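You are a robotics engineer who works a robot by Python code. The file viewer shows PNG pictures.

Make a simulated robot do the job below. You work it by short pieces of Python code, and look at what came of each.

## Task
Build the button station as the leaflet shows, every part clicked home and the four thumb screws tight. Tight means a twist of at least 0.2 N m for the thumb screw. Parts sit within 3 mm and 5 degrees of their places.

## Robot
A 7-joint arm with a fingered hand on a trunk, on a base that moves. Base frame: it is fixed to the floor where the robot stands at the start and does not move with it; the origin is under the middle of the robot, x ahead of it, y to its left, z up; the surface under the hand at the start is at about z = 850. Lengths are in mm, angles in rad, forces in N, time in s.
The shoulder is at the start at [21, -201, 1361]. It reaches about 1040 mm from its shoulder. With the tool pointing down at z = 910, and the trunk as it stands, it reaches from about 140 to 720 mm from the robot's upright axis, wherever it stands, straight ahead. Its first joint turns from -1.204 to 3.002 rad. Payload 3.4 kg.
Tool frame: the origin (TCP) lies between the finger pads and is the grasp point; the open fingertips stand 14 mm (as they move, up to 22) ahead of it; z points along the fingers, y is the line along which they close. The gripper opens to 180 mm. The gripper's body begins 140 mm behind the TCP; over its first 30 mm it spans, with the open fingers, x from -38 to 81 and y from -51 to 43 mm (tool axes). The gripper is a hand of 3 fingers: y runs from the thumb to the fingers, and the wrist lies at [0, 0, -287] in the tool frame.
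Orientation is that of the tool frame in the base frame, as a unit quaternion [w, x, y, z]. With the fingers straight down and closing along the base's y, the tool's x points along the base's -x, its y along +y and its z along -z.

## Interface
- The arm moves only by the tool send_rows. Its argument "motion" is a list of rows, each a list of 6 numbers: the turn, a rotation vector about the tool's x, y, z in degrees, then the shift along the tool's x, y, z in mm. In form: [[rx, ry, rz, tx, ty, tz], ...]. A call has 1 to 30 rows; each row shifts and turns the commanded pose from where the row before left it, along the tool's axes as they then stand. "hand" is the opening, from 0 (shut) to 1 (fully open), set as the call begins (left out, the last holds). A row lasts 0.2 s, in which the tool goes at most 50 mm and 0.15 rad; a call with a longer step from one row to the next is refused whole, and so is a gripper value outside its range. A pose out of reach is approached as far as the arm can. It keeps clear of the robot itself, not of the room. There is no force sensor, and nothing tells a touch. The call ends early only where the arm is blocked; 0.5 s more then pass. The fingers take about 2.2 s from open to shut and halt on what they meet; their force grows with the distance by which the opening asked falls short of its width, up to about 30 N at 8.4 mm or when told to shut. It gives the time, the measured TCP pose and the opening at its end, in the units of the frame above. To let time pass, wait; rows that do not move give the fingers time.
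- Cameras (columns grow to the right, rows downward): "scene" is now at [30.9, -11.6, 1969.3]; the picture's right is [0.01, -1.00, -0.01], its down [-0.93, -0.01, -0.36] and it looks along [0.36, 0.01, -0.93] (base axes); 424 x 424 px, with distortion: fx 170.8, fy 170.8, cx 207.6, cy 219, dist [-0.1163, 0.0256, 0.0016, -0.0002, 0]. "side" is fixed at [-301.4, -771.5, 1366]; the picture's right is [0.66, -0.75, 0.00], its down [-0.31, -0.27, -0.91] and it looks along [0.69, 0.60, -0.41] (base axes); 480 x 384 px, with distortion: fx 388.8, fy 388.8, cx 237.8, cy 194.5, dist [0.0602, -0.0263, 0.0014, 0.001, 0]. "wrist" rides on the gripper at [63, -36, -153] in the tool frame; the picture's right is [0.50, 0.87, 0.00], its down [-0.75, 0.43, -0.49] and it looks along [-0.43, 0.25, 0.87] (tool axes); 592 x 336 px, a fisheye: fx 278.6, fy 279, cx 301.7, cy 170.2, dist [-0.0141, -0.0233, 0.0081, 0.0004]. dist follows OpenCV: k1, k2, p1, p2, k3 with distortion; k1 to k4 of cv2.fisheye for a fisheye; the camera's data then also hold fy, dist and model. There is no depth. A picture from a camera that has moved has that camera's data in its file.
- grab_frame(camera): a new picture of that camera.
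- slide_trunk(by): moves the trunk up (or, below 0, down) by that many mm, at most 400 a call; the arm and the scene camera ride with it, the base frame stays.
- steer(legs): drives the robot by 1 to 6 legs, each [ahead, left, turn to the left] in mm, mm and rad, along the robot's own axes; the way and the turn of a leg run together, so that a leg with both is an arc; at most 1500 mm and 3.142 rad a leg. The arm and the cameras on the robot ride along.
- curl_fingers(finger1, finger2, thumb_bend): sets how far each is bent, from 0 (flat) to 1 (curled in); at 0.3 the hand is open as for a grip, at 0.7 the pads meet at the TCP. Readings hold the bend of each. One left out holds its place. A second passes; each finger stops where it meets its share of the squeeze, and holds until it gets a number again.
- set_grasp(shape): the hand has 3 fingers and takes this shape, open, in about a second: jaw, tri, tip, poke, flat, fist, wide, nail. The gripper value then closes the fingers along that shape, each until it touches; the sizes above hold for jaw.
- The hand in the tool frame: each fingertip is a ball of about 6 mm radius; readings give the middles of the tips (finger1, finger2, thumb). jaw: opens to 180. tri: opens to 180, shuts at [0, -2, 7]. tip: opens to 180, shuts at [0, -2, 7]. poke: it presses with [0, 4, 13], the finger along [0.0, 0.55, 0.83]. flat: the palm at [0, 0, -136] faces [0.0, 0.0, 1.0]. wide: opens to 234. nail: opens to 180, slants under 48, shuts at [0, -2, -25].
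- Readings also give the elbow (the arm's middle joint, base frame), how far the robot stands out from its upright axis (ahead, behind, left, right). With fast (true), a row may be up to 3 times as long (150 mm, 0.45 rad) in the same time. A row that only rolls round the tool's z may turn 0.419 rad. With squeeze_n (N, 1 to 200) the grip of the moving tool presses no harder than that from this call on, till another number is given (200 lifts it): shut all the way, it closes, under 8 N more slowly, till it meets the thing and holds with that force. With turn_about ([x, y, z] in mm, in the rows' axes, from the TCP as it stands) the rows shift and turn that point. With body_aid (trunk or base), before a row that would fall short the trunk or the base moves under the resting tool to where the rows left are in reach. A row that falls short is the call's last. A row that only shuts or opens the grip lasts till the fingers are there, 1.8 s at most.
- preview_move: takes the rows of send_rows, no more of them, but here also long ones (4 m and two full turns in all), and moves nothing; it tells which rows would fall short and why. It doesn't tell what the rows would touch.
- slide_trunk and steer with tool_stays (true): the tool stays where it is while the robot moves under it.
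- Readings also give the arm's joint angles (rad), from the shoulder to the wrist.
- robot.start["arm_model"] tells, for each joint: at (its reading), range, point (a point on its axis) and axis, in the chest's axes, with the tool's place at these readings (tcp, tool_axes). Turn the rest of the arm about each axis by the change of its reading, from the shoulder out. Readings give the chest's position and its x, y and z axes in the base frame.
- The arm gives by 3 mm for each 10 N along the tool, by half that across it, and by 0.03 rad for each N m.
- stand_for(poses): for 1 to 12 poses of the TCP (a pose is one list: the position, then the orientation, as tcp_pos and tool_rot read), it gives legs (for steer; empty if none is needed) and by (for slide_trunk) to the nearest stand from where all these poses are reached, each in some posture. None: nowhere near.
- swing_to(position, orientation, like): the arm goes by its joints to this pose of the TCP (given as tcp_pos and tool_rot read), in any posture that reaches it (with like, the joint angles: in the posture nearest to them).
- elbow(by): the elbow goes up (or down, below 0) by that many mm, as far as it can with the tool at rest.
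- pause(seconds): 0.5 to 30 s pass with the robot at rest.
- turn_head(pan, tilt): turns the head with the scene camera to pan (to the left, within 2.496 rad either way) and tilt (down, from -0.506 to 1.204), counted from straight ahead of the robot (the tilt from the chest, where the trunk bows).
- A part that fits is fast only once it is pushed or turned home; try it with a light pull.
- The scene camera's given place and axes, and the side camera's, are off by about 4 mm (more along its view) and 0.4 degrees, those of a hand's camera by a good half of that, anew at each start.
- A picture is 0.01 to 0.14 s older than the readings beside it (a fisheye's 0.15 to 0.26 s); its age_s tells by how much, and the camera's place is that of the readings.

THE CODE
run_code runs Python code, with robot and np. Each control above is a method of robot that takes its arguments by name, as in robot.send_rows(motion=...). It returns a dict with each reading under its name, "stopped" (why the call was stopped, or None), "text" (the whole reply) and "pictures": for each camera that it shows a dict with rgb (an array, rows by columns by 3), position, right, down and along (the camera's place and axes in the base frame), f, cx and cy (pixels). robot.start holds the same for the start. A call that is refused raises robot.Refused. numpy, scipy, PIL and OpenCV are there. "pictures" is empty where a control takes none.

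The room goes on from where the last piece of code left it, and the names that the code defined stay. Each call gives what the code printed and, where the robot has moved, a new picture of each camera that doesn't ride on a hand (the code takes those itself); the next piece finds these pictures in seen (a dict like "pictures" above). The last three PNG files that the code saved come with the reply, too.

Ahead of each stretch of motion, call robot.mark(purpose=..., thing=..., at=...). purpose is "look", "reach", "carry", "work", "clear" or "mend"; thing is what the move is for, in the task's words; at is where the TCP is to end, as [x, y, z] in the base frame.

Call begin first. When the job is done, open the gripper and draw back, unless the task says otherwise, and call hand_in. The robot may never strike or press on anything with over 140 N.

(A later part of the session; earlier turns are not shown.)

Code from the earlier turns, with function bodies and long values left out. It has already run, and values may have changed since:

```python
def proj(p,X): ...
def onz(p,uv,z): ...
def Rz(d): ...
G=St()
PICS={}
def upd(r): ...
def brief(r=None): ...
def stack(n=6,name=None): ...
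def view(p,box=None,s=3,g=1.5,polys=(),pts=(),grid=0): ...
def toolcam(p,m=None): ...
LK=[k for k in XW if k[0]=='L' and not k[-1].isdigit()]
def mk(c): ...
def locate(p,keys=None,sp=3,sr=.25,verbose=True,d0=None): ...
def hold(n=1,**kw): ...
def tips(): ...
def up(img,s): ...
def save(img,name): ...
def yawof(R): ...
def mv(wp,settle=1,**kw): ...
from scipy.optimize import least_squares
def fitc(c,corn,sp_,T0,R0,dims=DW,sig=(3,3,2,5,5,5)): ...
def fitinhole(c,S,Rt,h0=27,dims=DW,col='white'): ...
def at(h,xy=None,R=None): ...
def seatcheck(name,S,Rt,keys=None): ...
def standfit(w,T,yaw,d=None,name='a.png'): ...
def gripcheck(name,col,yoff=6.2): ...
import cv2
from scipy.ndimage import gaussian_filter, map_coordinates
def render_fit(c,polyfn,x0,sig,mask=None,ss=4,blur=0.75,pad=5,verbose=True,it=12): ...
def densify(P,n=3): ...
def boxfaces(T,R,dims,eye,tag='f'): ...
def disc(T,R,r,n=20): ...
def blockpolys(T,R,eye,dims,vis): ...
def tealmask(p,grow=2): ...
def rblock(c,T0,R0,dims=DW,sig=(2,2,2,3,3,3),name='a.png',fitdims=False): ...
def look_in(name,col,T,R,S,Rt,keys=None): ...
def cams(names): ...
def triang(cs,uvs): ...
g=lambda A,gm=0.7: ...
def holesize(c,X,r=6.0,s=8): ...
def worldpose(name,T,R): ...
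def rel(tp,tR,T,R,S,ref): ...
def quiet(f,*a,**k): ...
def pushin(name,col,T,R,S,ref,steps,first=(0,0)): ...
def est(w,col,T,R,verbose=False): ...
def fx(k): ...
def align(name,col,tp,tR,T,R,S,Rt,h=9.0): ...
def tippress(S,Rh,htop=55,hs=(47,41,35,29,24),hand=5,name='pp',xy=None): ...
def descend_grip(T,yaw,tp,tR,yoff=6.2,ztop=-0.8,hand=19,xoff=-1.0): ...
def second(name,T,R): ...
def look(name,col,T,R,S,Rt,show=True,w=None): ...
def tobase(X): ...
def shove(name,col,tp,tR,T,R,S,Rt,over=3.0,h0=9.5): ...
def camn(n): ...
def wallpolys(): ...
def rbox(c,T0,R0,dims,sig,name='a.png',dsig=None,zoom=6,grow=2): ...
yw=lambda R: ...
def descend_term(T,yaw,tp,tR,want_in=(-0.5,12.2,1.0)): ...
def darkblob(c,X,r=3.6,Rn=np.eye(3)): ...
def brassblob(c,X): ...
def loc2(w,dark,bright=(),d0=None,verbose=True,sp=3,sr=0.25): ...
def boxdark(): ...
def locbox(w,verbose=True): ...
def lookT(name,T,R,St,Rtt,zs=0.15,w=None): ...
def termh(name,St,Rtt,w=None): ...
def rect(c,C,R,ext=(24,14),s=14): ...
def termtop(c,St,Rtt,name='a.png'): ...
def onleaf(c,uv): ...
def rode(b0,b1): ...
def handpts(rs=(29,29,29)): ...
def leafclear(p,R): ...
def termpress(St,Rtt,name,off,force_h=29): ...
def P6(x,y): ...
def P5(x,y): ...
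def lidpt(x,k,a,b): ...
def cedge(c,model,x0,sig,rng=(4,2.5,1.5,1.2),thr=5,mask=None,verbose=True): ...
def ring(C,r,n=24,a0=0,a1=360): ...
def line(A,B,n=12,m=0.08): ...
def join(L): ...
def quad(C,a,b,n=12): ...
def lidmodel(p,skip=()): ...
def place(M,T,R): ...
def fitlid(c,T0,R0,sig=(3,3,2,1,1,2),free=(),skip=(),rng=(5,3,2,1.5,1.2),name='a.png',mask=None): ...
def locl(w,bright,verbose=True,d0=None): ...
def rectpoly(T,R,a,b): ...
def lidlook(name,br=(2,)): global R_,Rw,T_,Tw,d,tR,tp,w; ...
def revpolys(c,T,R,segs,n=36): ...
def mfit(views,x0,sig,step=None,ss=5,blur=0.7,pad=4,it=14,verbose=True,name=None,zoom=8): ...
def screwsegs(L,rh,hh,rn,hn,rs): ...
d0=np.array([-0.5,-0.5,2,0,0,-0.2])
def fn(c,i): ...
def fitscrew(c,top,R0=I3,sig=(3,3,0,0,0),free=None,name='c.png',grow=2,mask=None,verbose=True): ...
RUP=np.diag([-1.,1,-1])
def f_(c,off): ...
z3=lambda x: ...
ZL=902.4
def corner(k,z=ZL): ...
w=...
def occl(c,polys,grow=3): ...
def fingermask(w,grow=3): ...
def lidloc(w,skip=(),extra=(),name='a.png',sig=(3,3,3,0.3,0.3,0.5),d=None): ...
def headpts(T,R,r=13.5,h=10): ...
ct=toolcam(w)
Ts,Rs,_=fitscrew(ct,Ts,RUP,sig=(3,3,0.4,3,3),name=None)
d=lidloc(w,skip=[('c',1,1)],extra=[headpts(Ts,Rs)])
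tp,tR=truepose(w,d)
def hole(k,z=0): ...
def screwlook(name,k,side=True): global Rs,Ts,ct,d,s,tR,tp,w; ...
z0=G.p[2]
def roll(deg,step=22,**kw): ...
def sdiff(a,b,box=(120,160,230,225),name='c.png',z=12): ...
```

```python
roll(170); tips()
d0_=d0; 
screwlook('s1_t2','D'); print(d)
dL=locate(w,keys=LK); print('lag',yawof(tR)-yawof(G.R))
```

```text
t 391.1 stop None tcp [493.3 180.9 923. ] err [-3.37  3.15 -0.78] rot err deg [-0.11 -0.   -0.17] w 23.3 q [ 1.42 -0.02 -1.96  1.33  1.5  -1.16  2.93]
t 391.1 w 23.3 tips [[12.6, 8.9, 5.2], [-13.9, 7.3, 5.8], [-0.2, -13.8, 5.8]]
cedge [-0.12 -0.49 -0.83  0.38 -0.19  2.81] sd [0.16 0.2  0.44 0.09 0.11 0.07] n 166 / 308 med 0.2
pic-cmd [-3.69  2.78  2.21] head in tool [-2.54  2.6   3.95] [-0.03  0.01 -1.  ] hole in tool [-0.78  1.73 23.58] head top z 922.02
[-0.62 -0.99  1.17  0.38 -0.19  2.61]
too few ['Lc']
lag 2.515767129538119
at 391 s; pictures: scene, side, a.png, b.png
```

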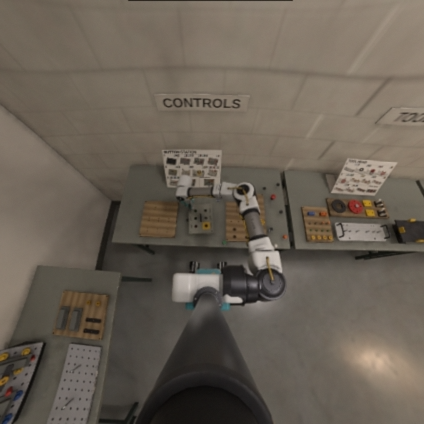

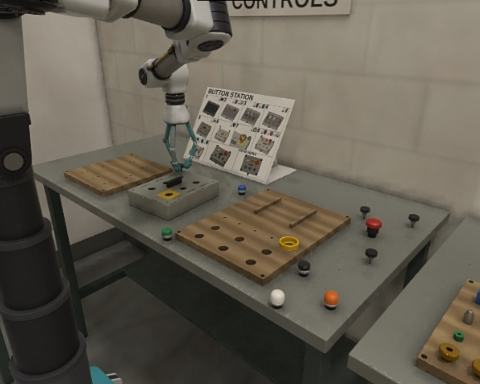

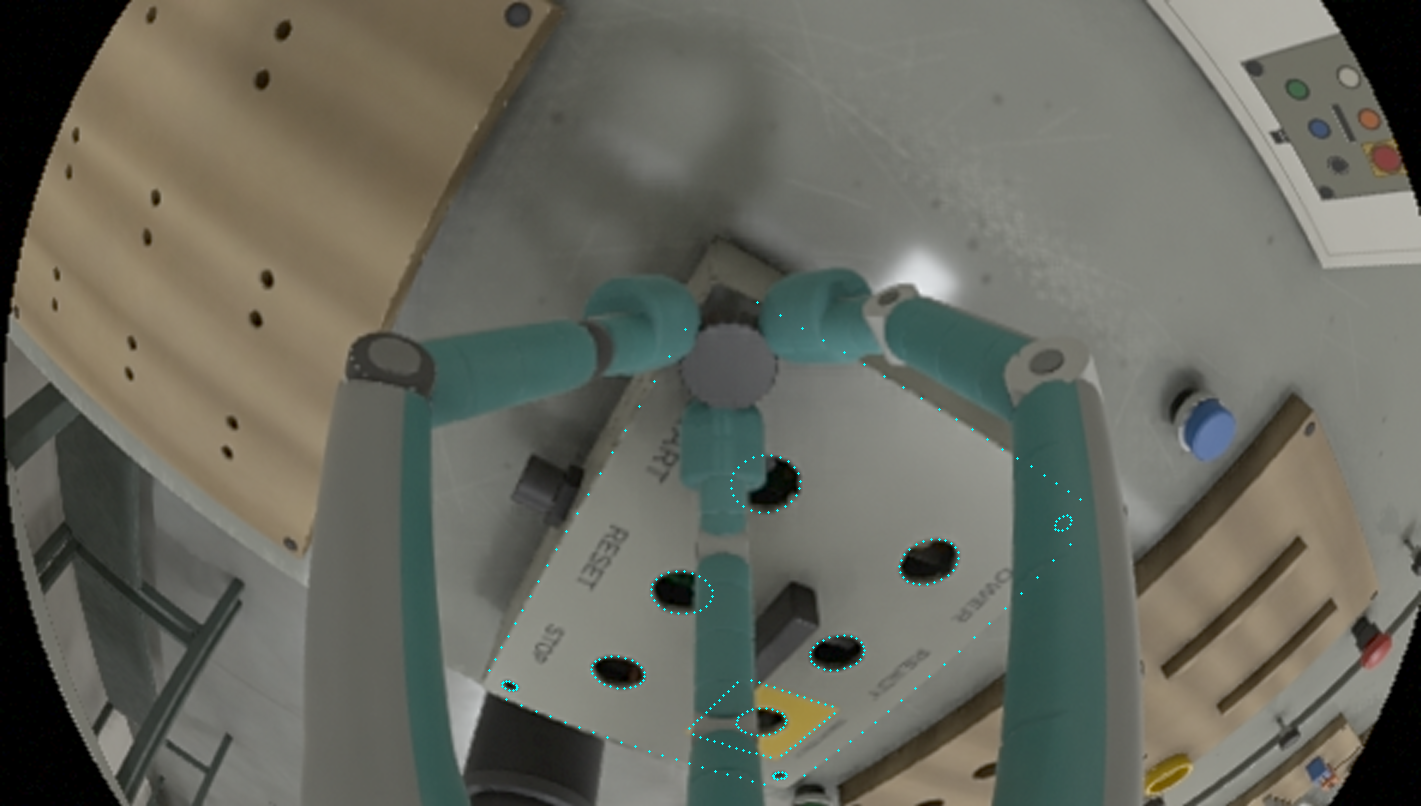

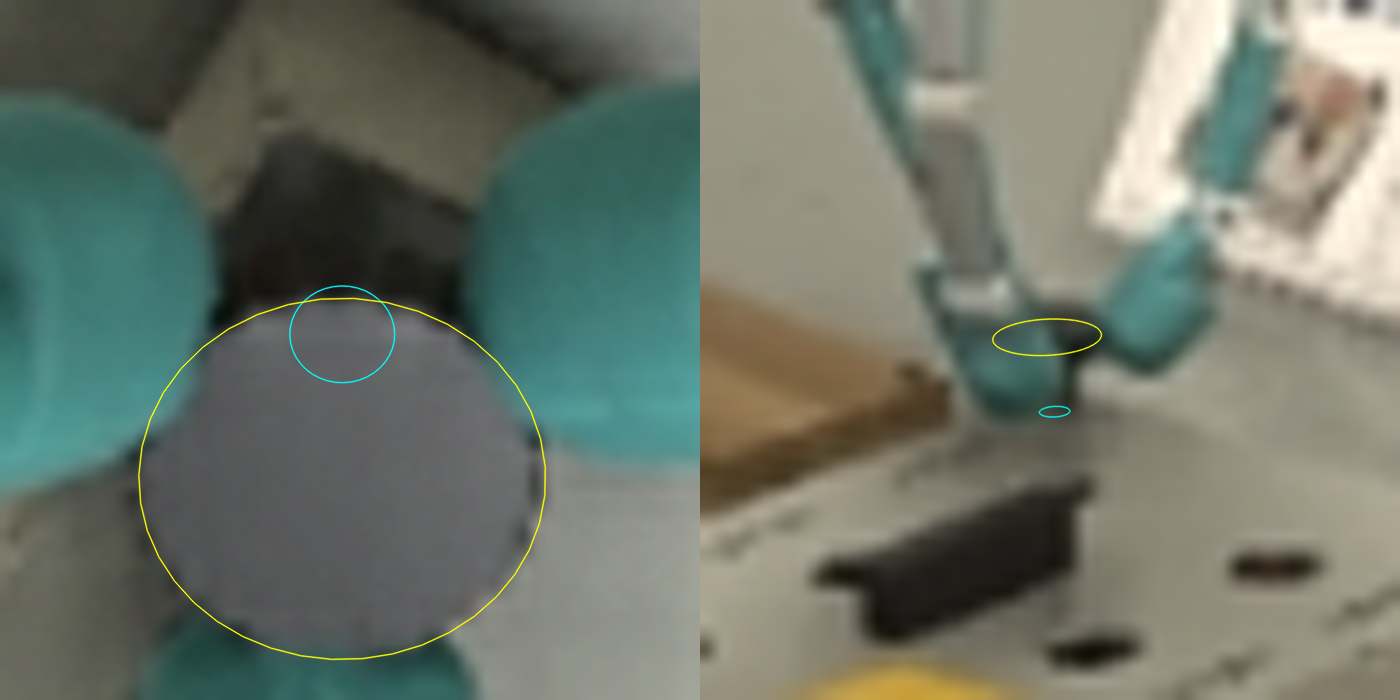

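```python
print(w.get('age_s'), w.keys())
screwlook('s1_t2b','D'); print(d, w.get('age_s'))
dL=locate(w,keys=LK,d0=d); print('lag',yawof(tR)-yawof(G.R))
sdiff('side_s1_c4','side_s1_t2b')
```

```text
0.253 dict_keys(['position', 'right', 'down', 'along', 'f', 'cx', 'cy', 'fy', 'dist', 'model', 'age_s', 'rgb', 'R', 'tcp', 'tips', 'cmd'])
cedge [-0.14 -0.52 -0.91  0.37 -0.18  2.81] sd [0.16 0.2  0.43 0.09 0.11 0.07] n 166 / 308 med 0.2
pic-cmd [-3.71  2.75  2.12] head in tool [-2.7   2.73  4.46] [-0.04 -0.   -1.  ] hole in tool [-0.76  1.7  23.49] head top z 921.43
[-0.64 -1.02  1.09  0.37 -0.18  2.61] 0.253
loc d [ 0.12 -1.02  1.84  0.38 -0.18  2.43] sd [0.62 0.71 1.11 0.22 0.23 0.17] n 6 med 0.12 []
lag 2.513991689758342
at 391 s; pictures: a.png, b.png, c.png
```

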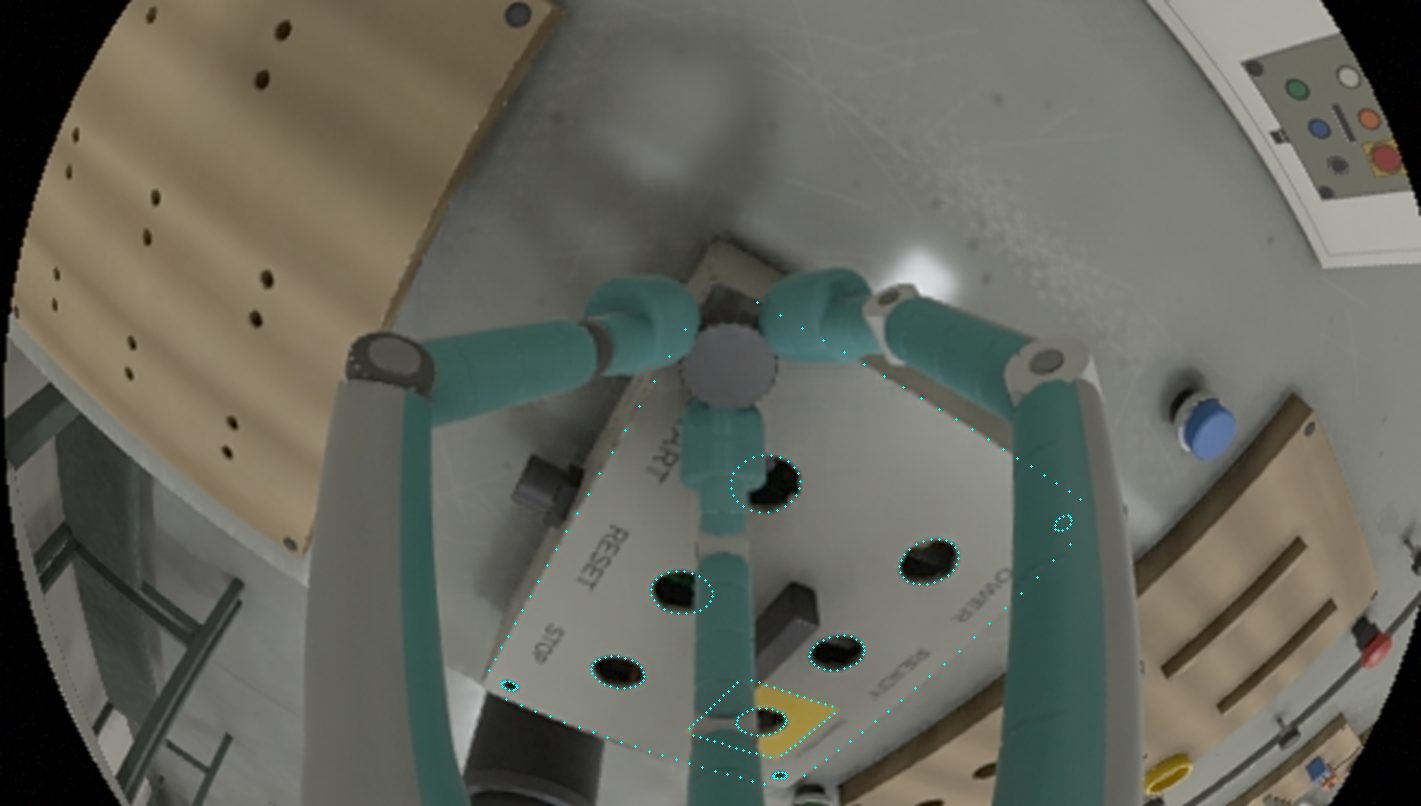

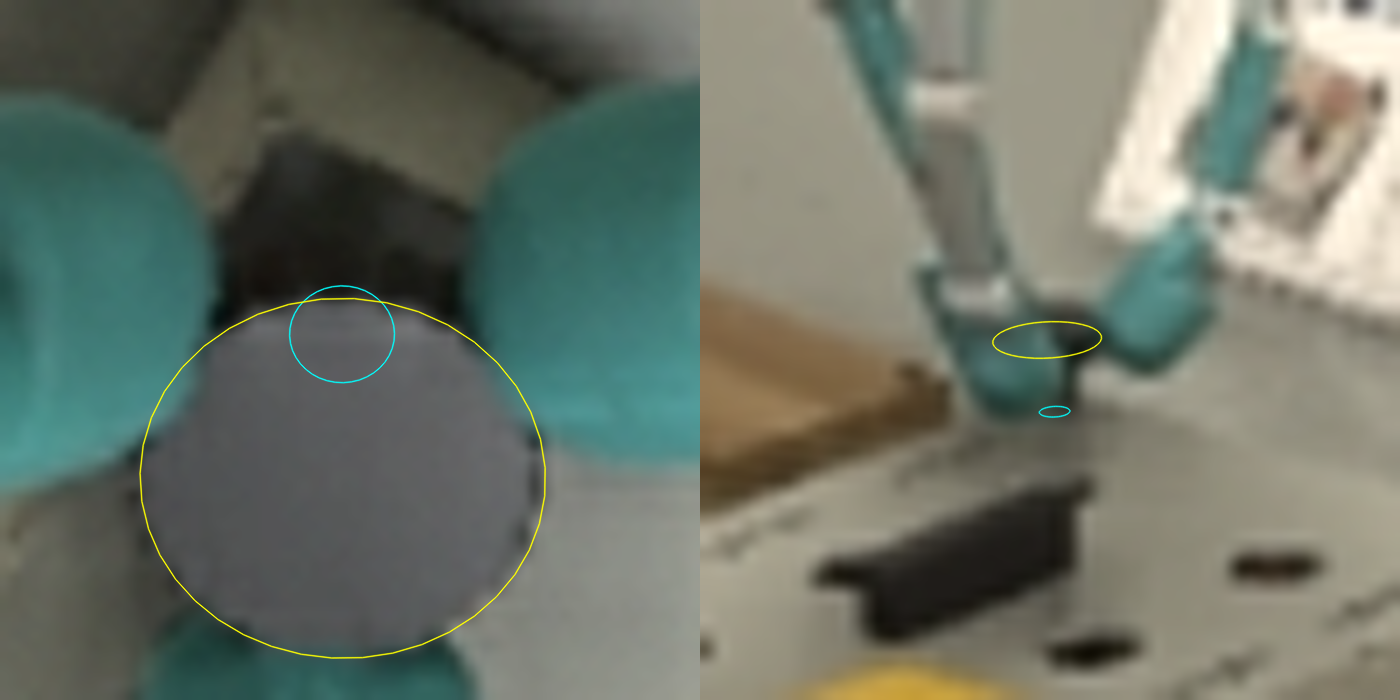

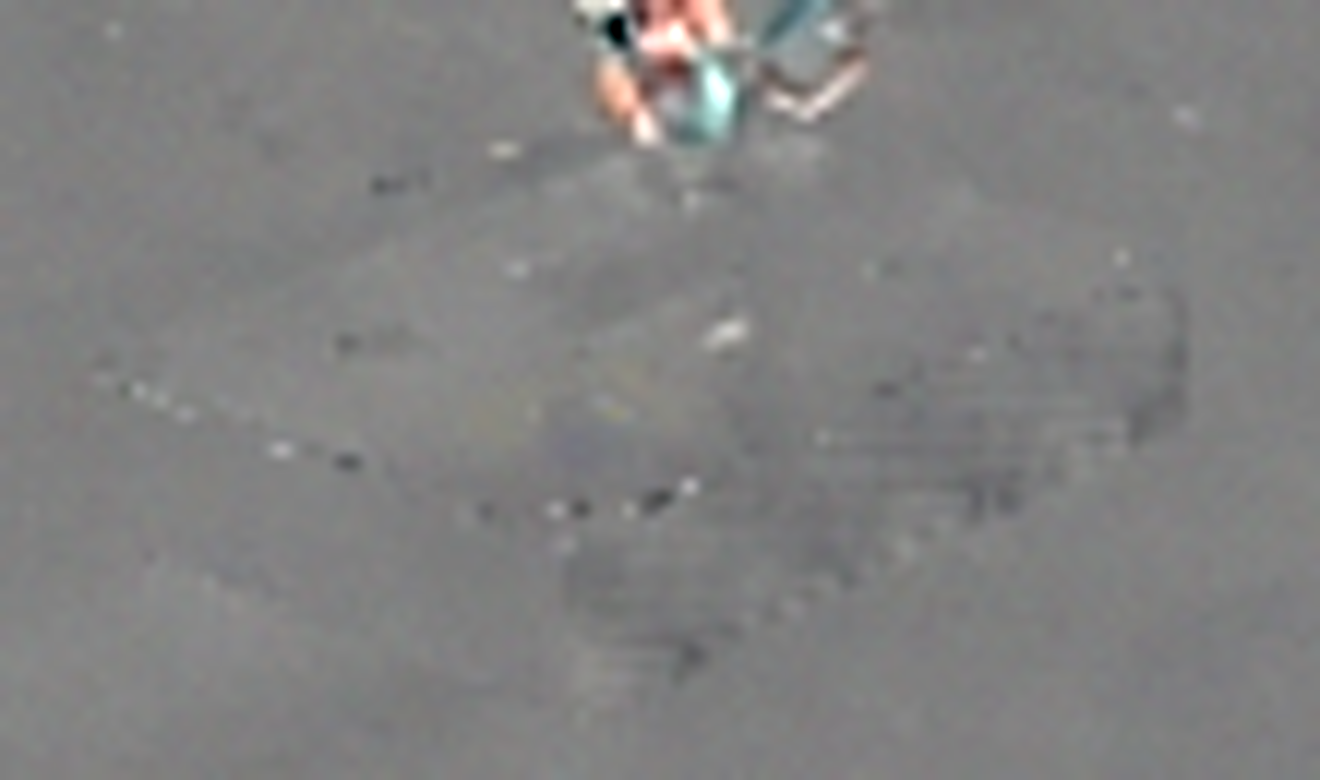

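```python
def roll(deg,step=23.5,pre=0,post=1,**kw):
    """pure roll about the tool's z; + is clockwise from above"""
    n=int(np.ceil(abs(deg)/step))+1; wgt=np.ones(n); wgt[0]=wgt[-1]=0.5; a=deg*wgt/wgt.sum()
    r=robot.send_rows(motion=[[0]*6]*pre+[[0,0,float(x),0,0,0] for x in a]+[[0]*6]*post,**kw); upd(r)
    if r['stopped']: print('STOPPED',r['text'])
    G.R=G.R@Rz(deg); brief(); return r
roll(-336,pre=2,hand=32/180,squeeze_n=9); tips()
screwlook('s1_r1','D')
```

```text
t 396.0 stop None tcp [494.4 181.1 924.8] err [-2.27  3.35  1.02] rot err deg [ 0.13  0.09 -0.01] w 30.2 q [ 1.46 -0.03 -2.    1.33  1.55 -1.13 -2.93]
t 396.0 w 30.2 tips [[18.7, 10.4, 6.5], [-17.9, 9.0, 7.8], [-0.9, -20.0, 7.3]]
cedge [-0.35 -0.87 -2.04 -0.08 -0.28 -0.78] sd [0.21 0.21 0.39 0.12 0.08 0.07] n 152 / 308 med 0.2
pic-cmd [-2.19  1.64  2.45] head in tool [-4.    2.31  4.26] [-0.03  0.03 -1.  ] hole in tool [-1.77  1.32 23.82] head top z 921.96
at 396 s; pictures: scene, side, a.png, b.png
```

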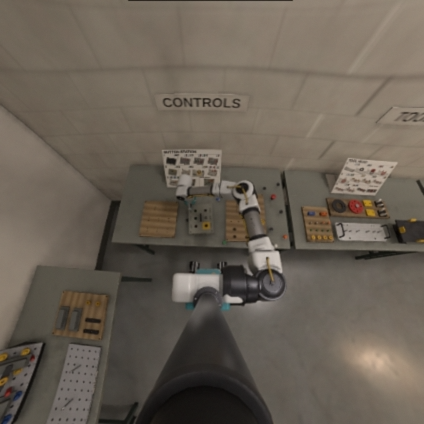

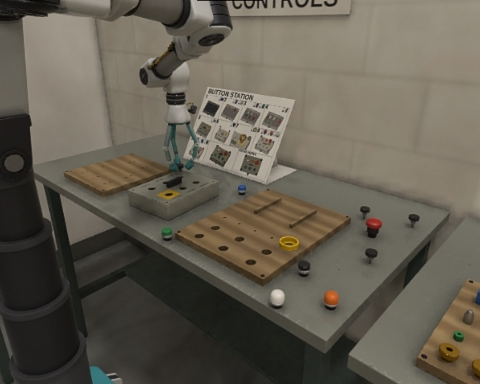

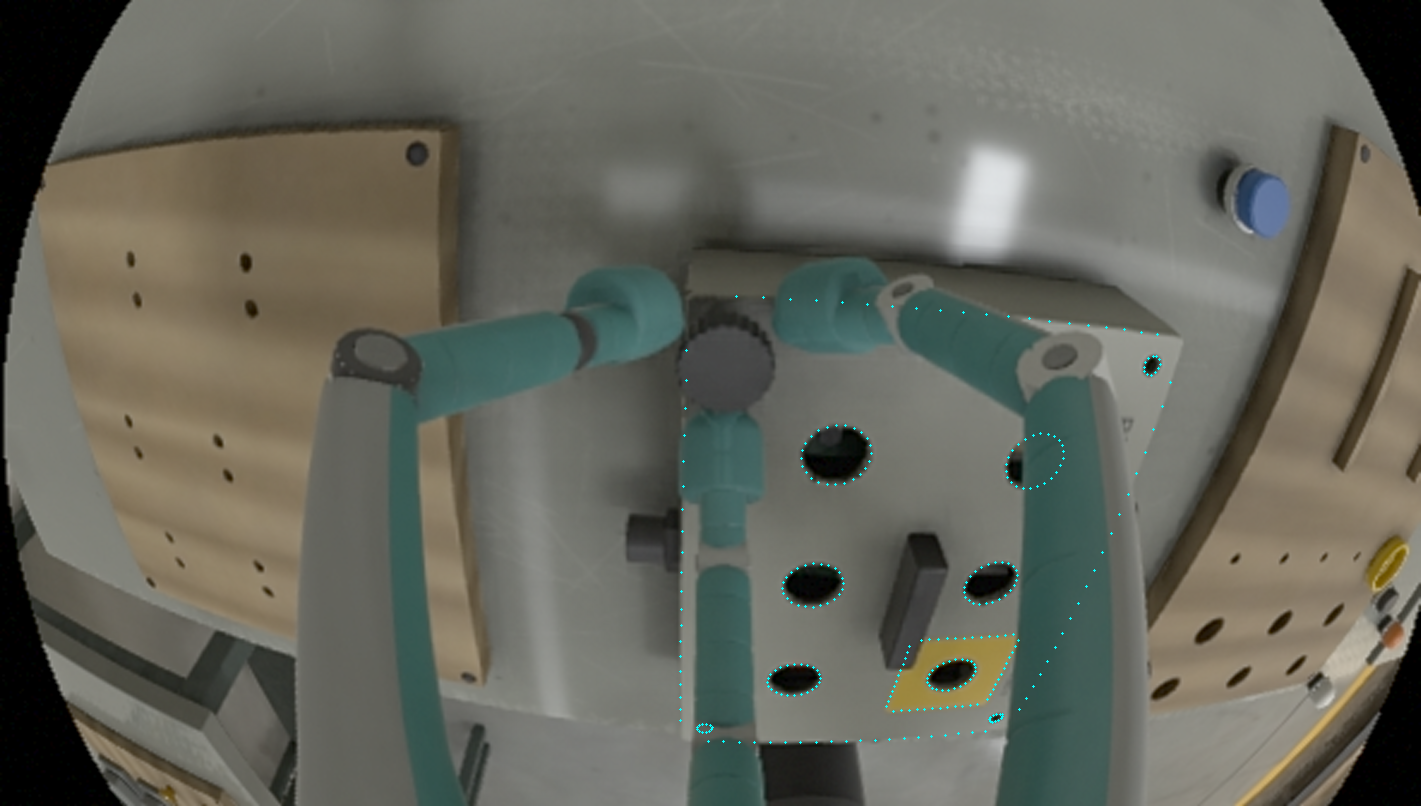

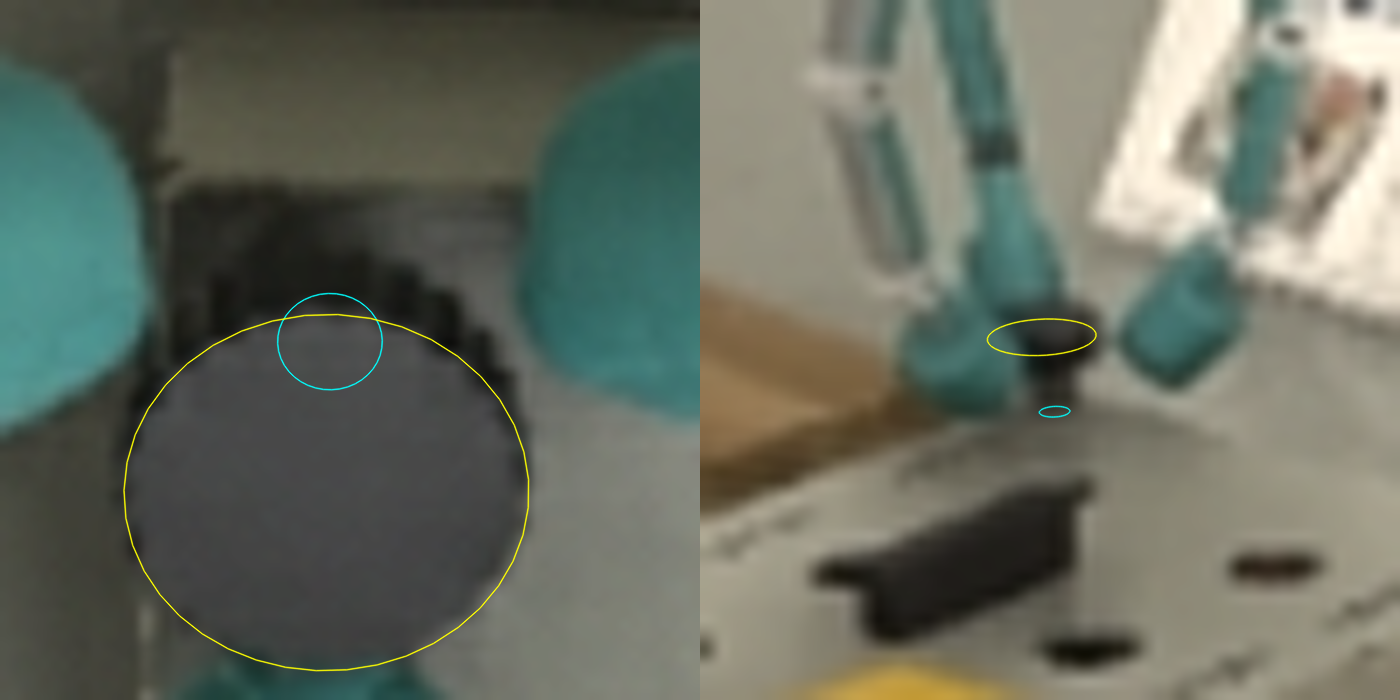

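```python
hold(1,hand=14/180,squeeze_n=10); tips()
def stroke(name,k,deg=336,**kw):
    roll(deg,**kw); tips(); print('yaw err',round((yawof(G.mR)-yawof(G.R)+180)%360-180,2))
    screwlook(name,k)
w=stack(4,'s1_g2')
stroke('s1_t3','D')
```

```text
t 397.0 w 21.2 tips [[13.6, 8.0, 7.0], [-16.4, 9.0, 7.1], [-0.1, -14.9, 6.2]]
t 400.8 stop None tcp [494.1 180.2 923.8] err [-2.57  2.45  0.02] rot err deg [ 0.12 -0.11 -0.05] w 21.5 q [ 1.43 -0.02 -1.97  1.34  1.51 -1.15  2.94]
t 400.8 w 21.5 tips [[13.6, 8.0, 7.0], [-16.0, 8.2, 6.7], [-0.1, -14.9, 6.2]]
yaw err -0.05
cedge [-0.04  0.75 -0.53  0.11 -0.03  1.24] sd [0.16 0.2  0.39 0.08 0.09 0.07] n 182 / 308 med 0.19
pic-cmd [-2.4   2.71  1.65] head in tool [-3.67  2.53  4.02] [-0.02  0.01 -1.  ] hole in tool [-1.99  1.59 23.03] head top z 921.41
at 401 s; pictures: scene, side, a.png, b.png
```

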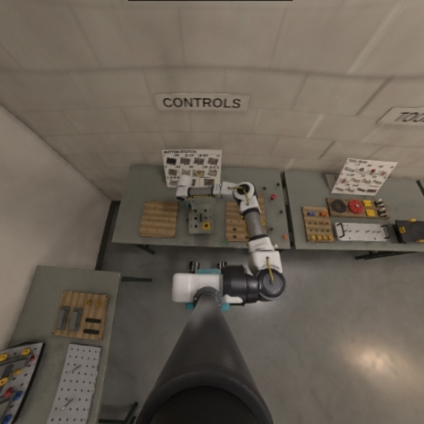

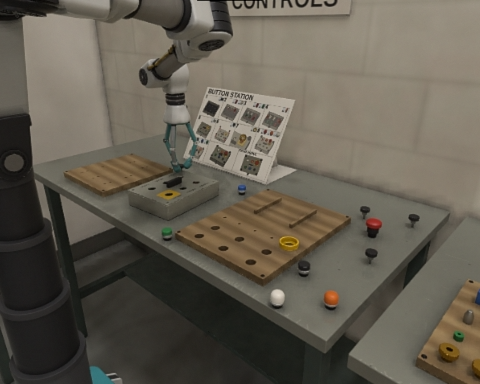

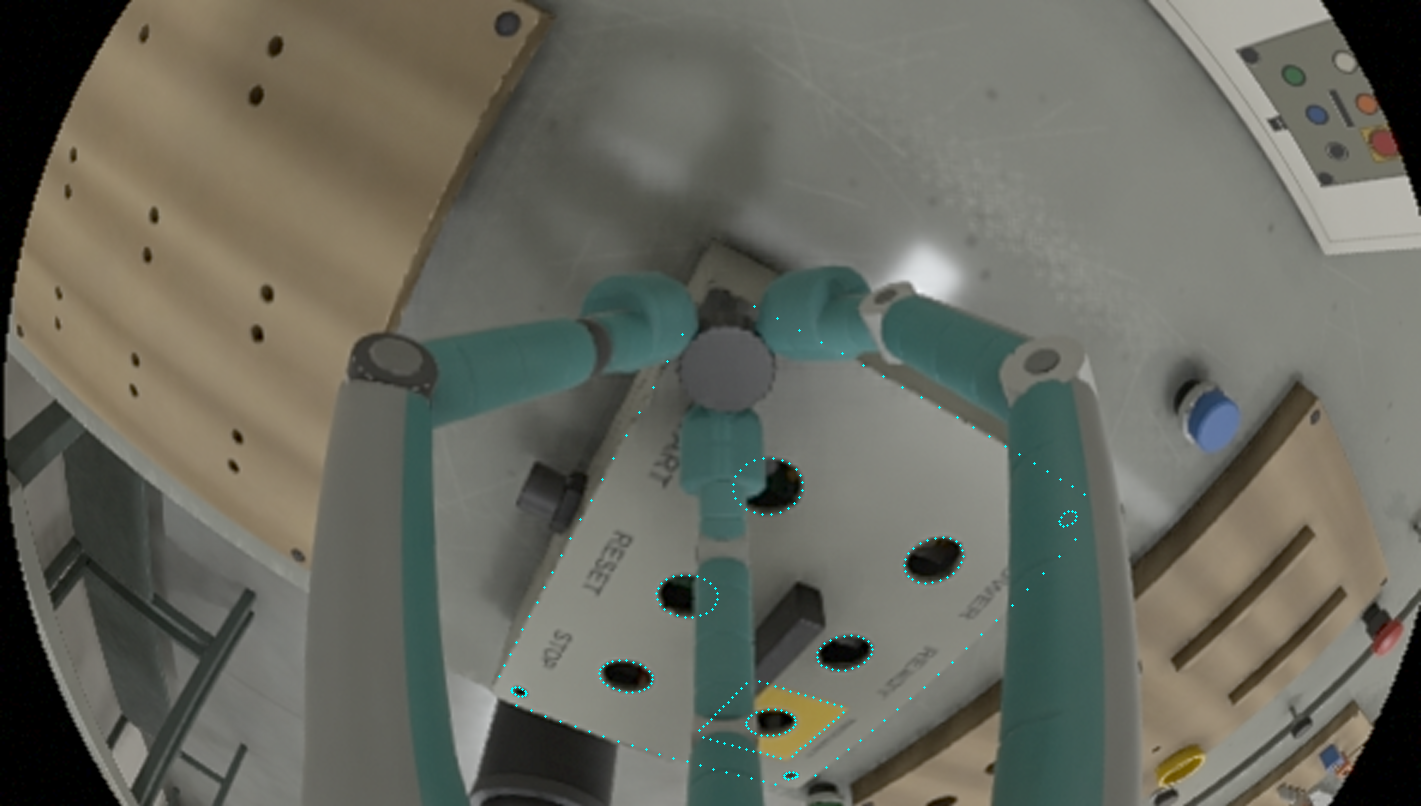

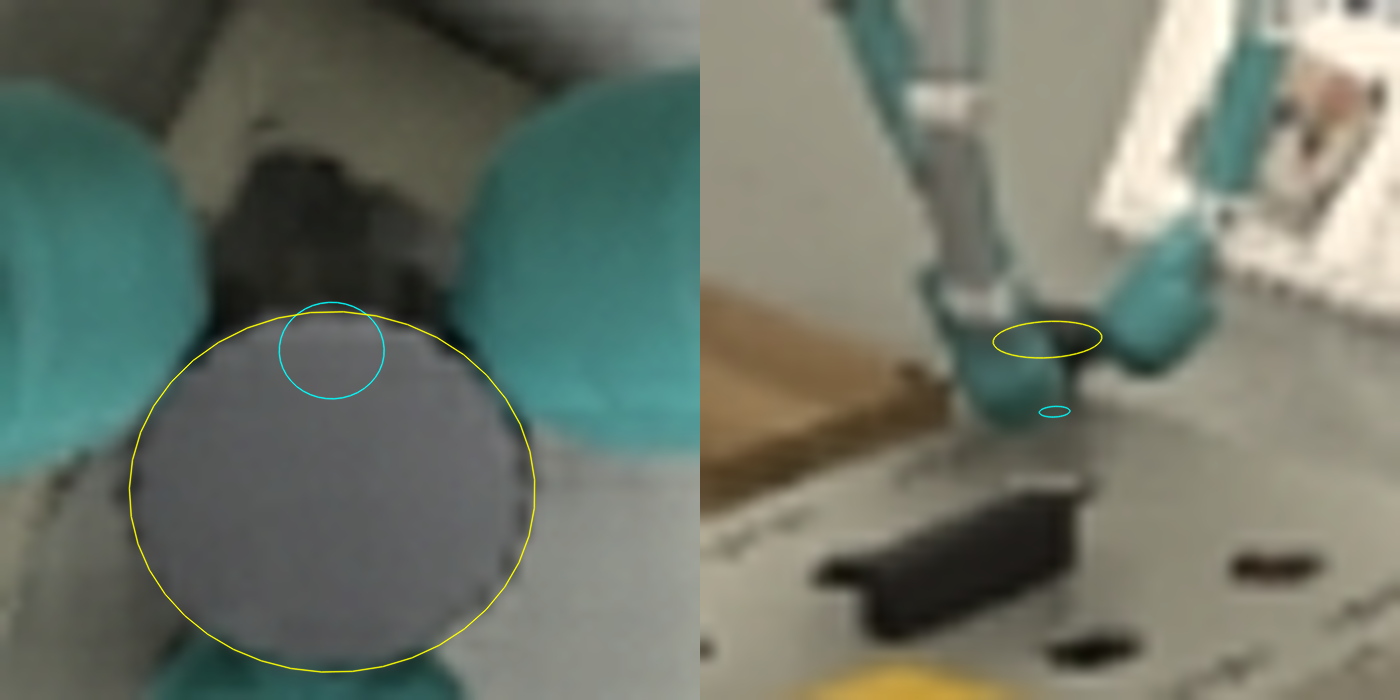

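```python
def zaxis(k):
    H=tR.T@(hole(k)-tp); C=ct['position']; v=(Ts-C)/(Ts[2]-C[2]); t=(H[:2]-C[:2])@v[:2]/(v[:2]@v[:2]); 
    return ZL+H[2]-(C[2]+t), C[2]+t, np.cross(v[:2]/np.linalg.norm(v[:2]),H[:2]-C[:2])
def back(shift,deg=336,hand=32):
    n=int(np.ceil(deg/23.5))+1; wgt=np.ones(n); wgt[0]=wgt[-1]=0.5; a=-deg*wgt/wgt.sum()
    r=robot.send_rows(motion=[[0]*6,[0,0,0]+[float(x) for x in shift]]+[[0,0,float(x),0,0,0] for x in a],hand=hand/180); upd(r)
    if r['stopped']: print('STOPPED',r['text'])
    G.p=G.p+G.R@np.array(shift,float); G.R=G.R@Rz(-deg); brief()
def cycle(name,k,shift,sq=10,deg=336):
    back(shift,deg); hold(1,hand=14/180,squeeze_n=sq); tips(); stack(4,name+'_g')
    stroke(name,k,deg); print('head top by axis',np.round(zaxis(k),2))
print(zaxis('D'))
cycle('s1_t4','D',[-0.8,-0.2,0.5])
```

```text
(np.float64(925.3276033710101), np.float64(0.10033813989684859), array(-0.04))
t 405.8 stop None tcp [495.1 181.6 923.8] err [-0.76  3.68  0.52] rot err deg [0.02 0.11 0.1 ] w 32.2 q [ 1.46 -0.03 -2.01  1.33  1.56 -1.12 -2.94]
t 406.8 w 24.5 tips [[14.6, 8.4, 7.2], [-15.5, 8.7, 7.2], [-0.4, -16.3, 6.3]]
t 410.6 stop None tcp [493.6 180.8 923.5] err [-2.26  2.88  0.22] rot err deg [ 0.12 -0.11  0.29] w 23.7 q [ 1.43 -0.02 -1.97  1.34  1.51 -1.15  2.94]
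t 410.6 w 23.7 tips [[14.6, 8.4, 7.2], [-15.4, 7.6, 7.1], [-0.5, -17.1, 7.0]]
yaw err 0.29
cedge [ 0.14 -0.06 -1.01  0.03 -0.08  2.4 ] sd [0.14 0.23 0.41 0.09 0.1  0.08] n 167 / 308 med 0.2
pic-cmd [-2.81  2.32  1.48] head in tool [-2.34  2.07  3.83] [-0.04  0.   -1.  ] hole in tool [-0.82  1.32 22.36] head top z 920.93
head top by axis [924.45   0.31  -0.13]
at 411 s; pictures: scene, side, a.png, b.png
```

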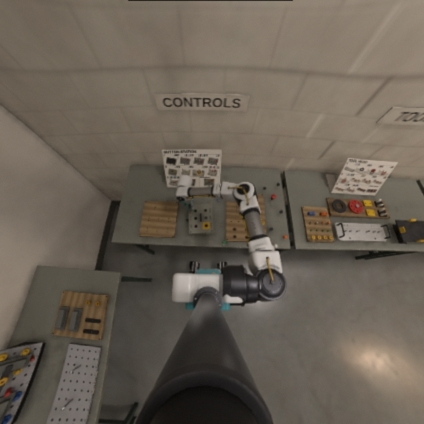

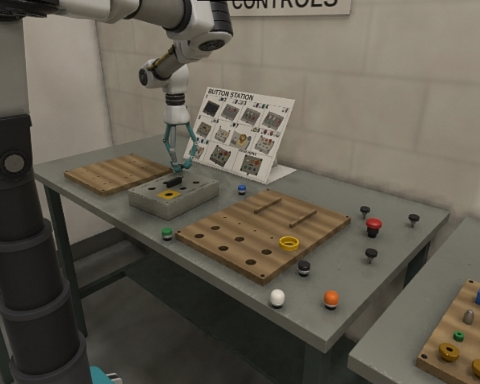

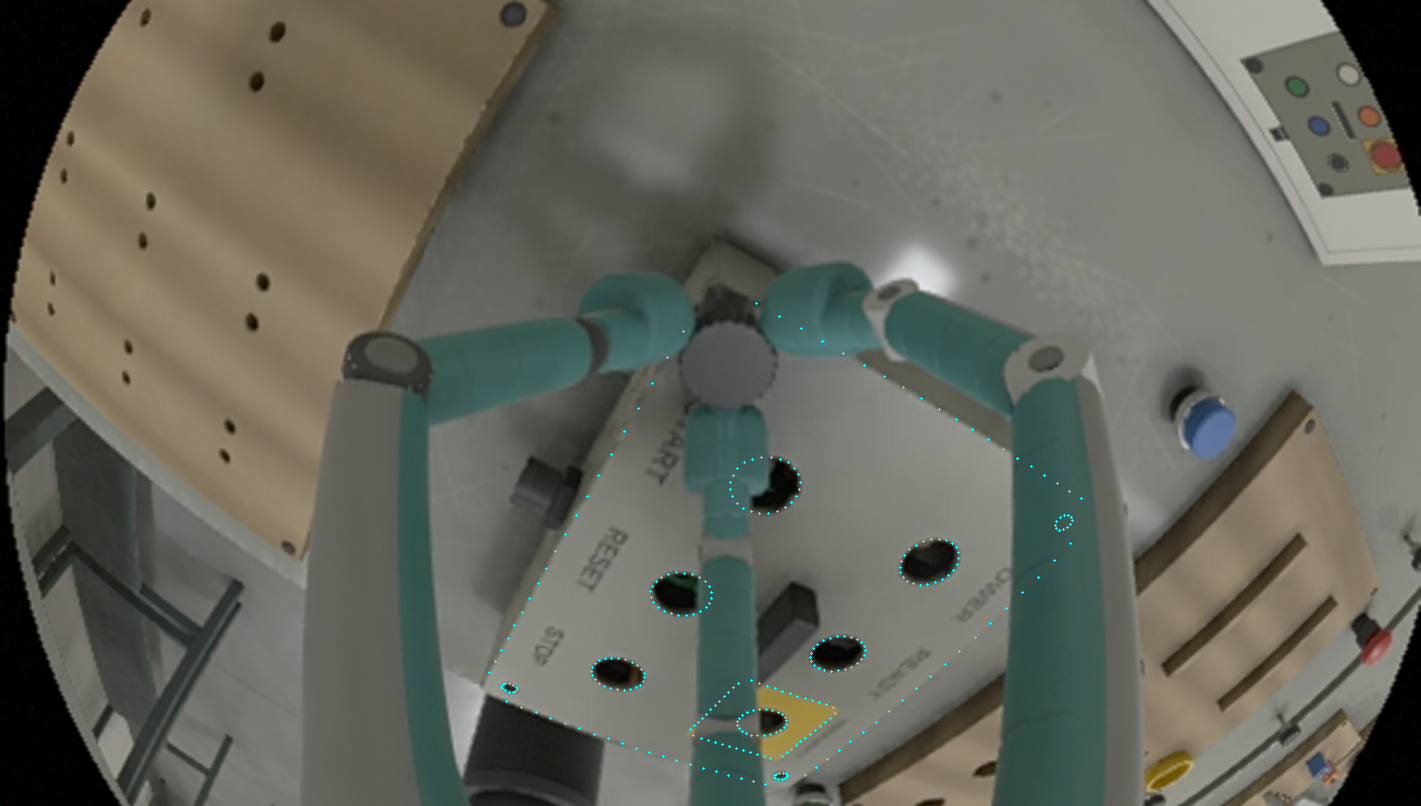

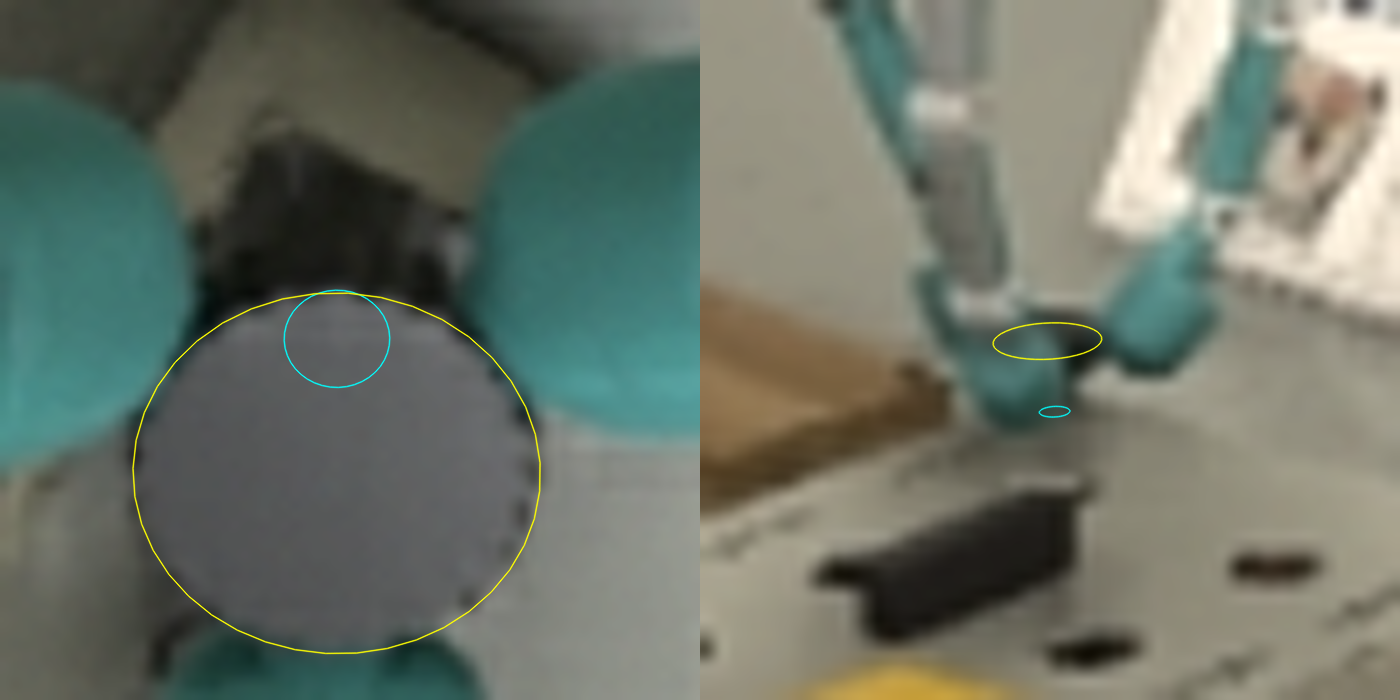

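```python
def pair(names,box=(235,95,372,215),s=5,g=2.2):
    return np.hstack([view(PICS[n],box,s=s,g=g) for n in names])
save(np.vstack([pair(['s1_g2','s1_t3']),pair(['s1_t4_g','s1_t4'])]),'a.png')
def fingershift(a,b,verbose=True):
    """image shift of each fingertip's outline between two wrist pictures (px), and the tangential part in mm"""
    def tm(n):
        I=PICS[n]['rgb'].astype(float); t=((I[...,1]+I[...,2])/2-I[...,0])/(I.mean(-1)+8); return gaussian_filter(np.clip((t-0.08)/0.25,0,1),0.8)
    A,B=tm(a),tm(b); out=[]; ct=toolcam(PICS[a])
    for (x0,y0,x1,y1),ang in (((238,105,298,152),270),((310,102,362,155),30),((278,160,328,207),150)):
        yy,xx=np.mgrid[y0:y1,x0:x1]
        f=lambda u:(map_coordinates(B,[yy+u[1],xx+u[0]],order=1)-A[yy,xx]).ravel()
        u=least_squares(f,[0.01,0.01],loss='soft_l1',f_scale=0.1).x
        m=np.array([(x0+x1)/2,(y0+y1)/2]); P0=onz(ct,m,3.); P1=onz(ct,m+u,3.); dv=(P1-P0)[:2]; er=np.array([np.cos(np.radians(ang)),np.sin(np.radians(ang))])
        out.append([dv@er,dv@[-er[1],er[0]]])
    out=np.array(out)
    if verbose: print(a,'->',b,'radial',out[:,0].round(2),'tangential',out[:,1].round(2),'mean',out[:,1].mean().round(2))
    return out
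for a,b in (('s1_c4','s1_t1'),('s1_c4','s1_t2'),('s1_g2','s1_t3'),('s1_t4_g','s1_t4'),('s1_t3','s1_t4')): fingershift(a,b)
```

```text
s1_c4 -> s1_t1 radial [ 0.3   0.67 -1.5 ] tangential [ 0.1  -1.41 -0.72] mean -0.68
s1_c4 -> s1_t2 radial [ 0.46 -0.28 -0.12] tangential [-0.01  0.36  0.37] mean 0.24
s1_g2 -> s1_t3 radial [ 0.18 -0.38 -0.64] tangential [-0.25  0.37  0.78] mean 0.3
s1_t4_g -> s1_t4 radial [ 0.6  -0.79 -0.45] tangential [-0.4  -0.18  0.33] mean -0.09
s1_t3 -> s1_t4 radial [ 0.75  1.1  -0.82] tangential [-0.14 -0.47 -1.11] mean -0.57
at 411 s; pictures: a.png
```

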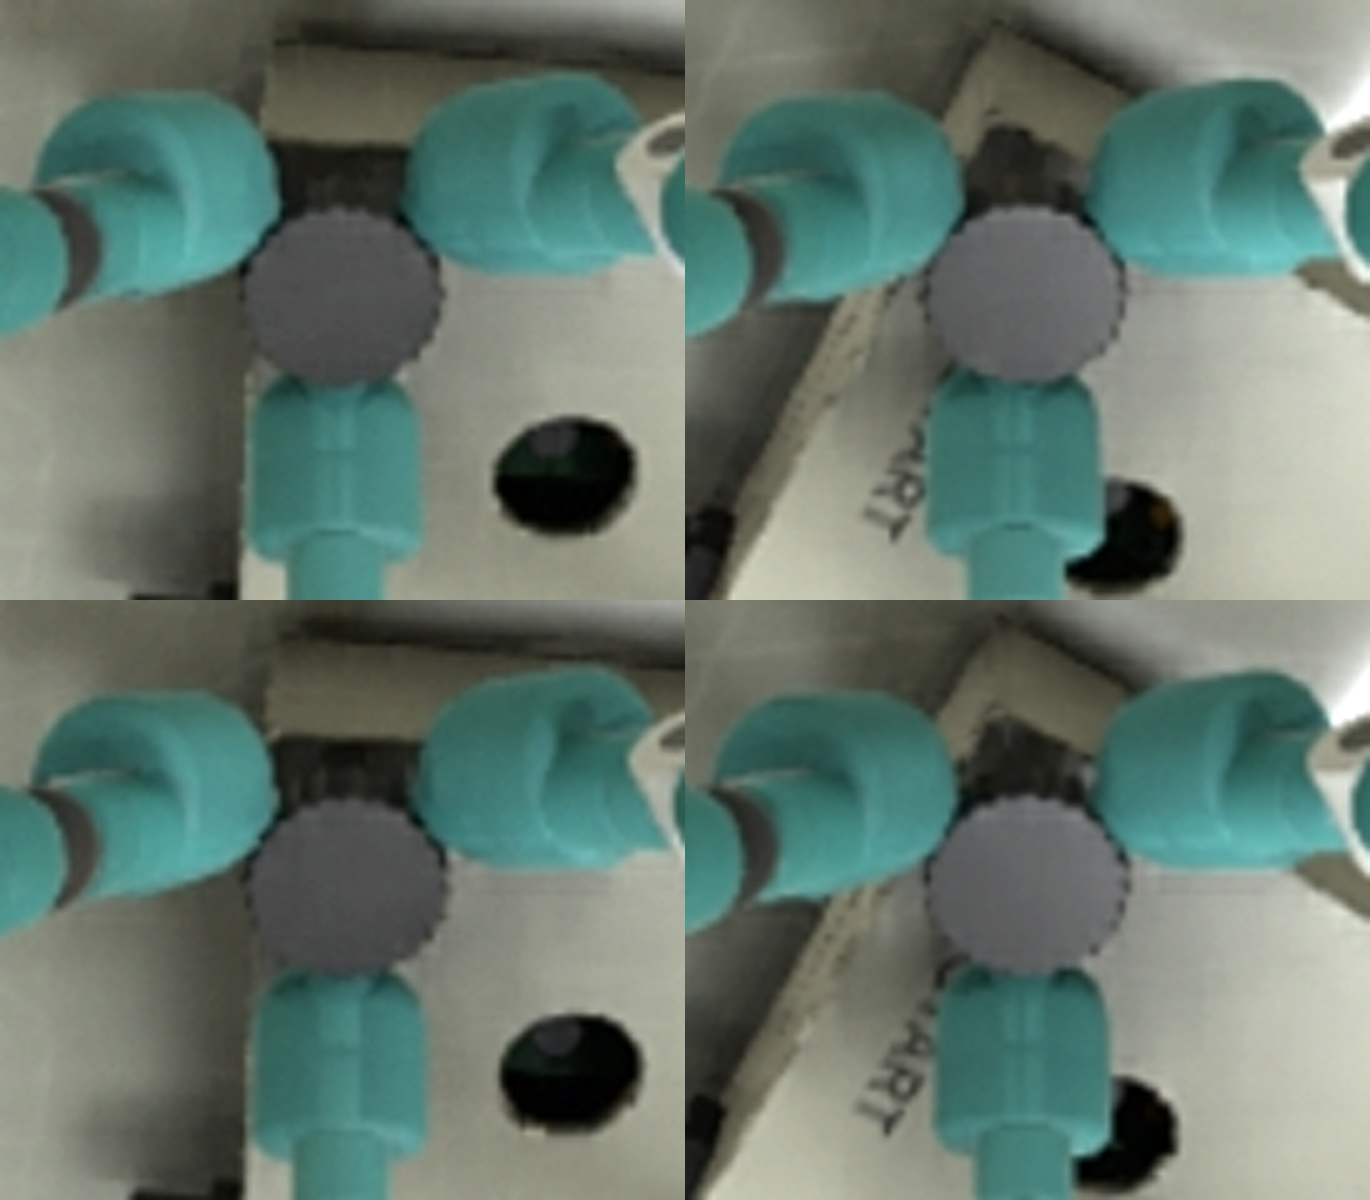

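```python
def unwrap_head(n,T=None):
    p=PICS[n]; ct=toolcam(p)
    T,_,_=fitscrew(ct,np.array([-2,2.3,3.8]) if T is None else T,RUP,sig=(3,3,0,0,0),name=None,verbose=False)
    a=np.radians(np.arange(0,360,0.5)); rr=np.arange(10,15.01,0.1)
    P=T+np.stack([np.outer(rr,np.cos(a)),np.outer(rr,np.sin(a)),0*np.outer(rr,a)],-1); uv=proj(ct,P.reshape(-1,3))
    I=np.stack([map_coordinates(ct['rgb'][...,j].astype(float),[uv[:,1],uv[:,0]],order=3).reshape(len(rr),len(a)) for j in range(3)],-1)
    M=map_coordinates(tealmask(ct,1).astype(float),[uv[:,1],uv[:,0]],order=0).reshape(len(rr),len(a))
    return I,M,a,rr
def knurl(n,N=None):
    I,M,a,rr=unwrap_head(n); L=np.log(I.mean(-1).clip(2)); sel=(rr>11.7)&(rr<13.4)
    v=L[sel].mean(0); ok=(M[sel].max(0)==0)*1.0; v=(v-gaussian_filter(v*ok,12,mode='wrap')/(gaussian_filter(ok,12,mode='wrap')+1e-6))*gaussian_filter(ok,3,mode='wrap')*ok
    F=np.fft.fft(v)/ok.sum()
    if N is None: return np.abs(F[12:44])
    return np.degrees(-np.angle(F[N])/N),np.abs(F[N])
names=['s1_r1','s1_g2','s1_t3','s1_t4_g','s1_t4']
A=np.array([knurl(n) for n in names]); print([(i+12,round(float(v),3)) for i,v in enumerate(A.mean(0))])
N=int(A.mean(0).argmax()+12); print(N,[(n,np.round(knurl(n,N),3)) for n in names])
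save(np.vstack([cv2.resize((255*(np.clip(unwrap_head(n)[0],0,255)/160).clip(0,1)**0.6).astype(np.uint8),None,fx=2,fy=2.5) for n in names]),'a.png')
```

```text
[(12, 0.005), (13, 0.005), (14, 0.007), (15, 0.007), (16, 0.007), (17, 0.01), (18, 0.009), (19, 0.006), (20, 0.015), (21, 0.008), (22, 0.014), (23, 0.034), (24, 0.029), (25, 0.018), (26, 0.014), (27, 0.018), (28, 0.015), (29, 0.008), (30, 0.004), (31, 0.005), (32, 0.006), (33, 0.004), (34, 0.009), (35, 0.006), (36, 0.004), (37, 0.003), (38, 0.003), (39, 0.005), (40, 0.004), (41, 0.004), (42, 0.003), (43, 0.003)]
23 [('s1_r1', array([-2.45,  0.04])), ('s1_g2', array([-1.18,  0.04])), ('s1_t3', array([-1.46,  0.03])), ('s1_t4_g', array([5.11, 0.03])), ('s1_t4', array([2.34, 0.03]))]
at 411 s; pictures: a.png
```

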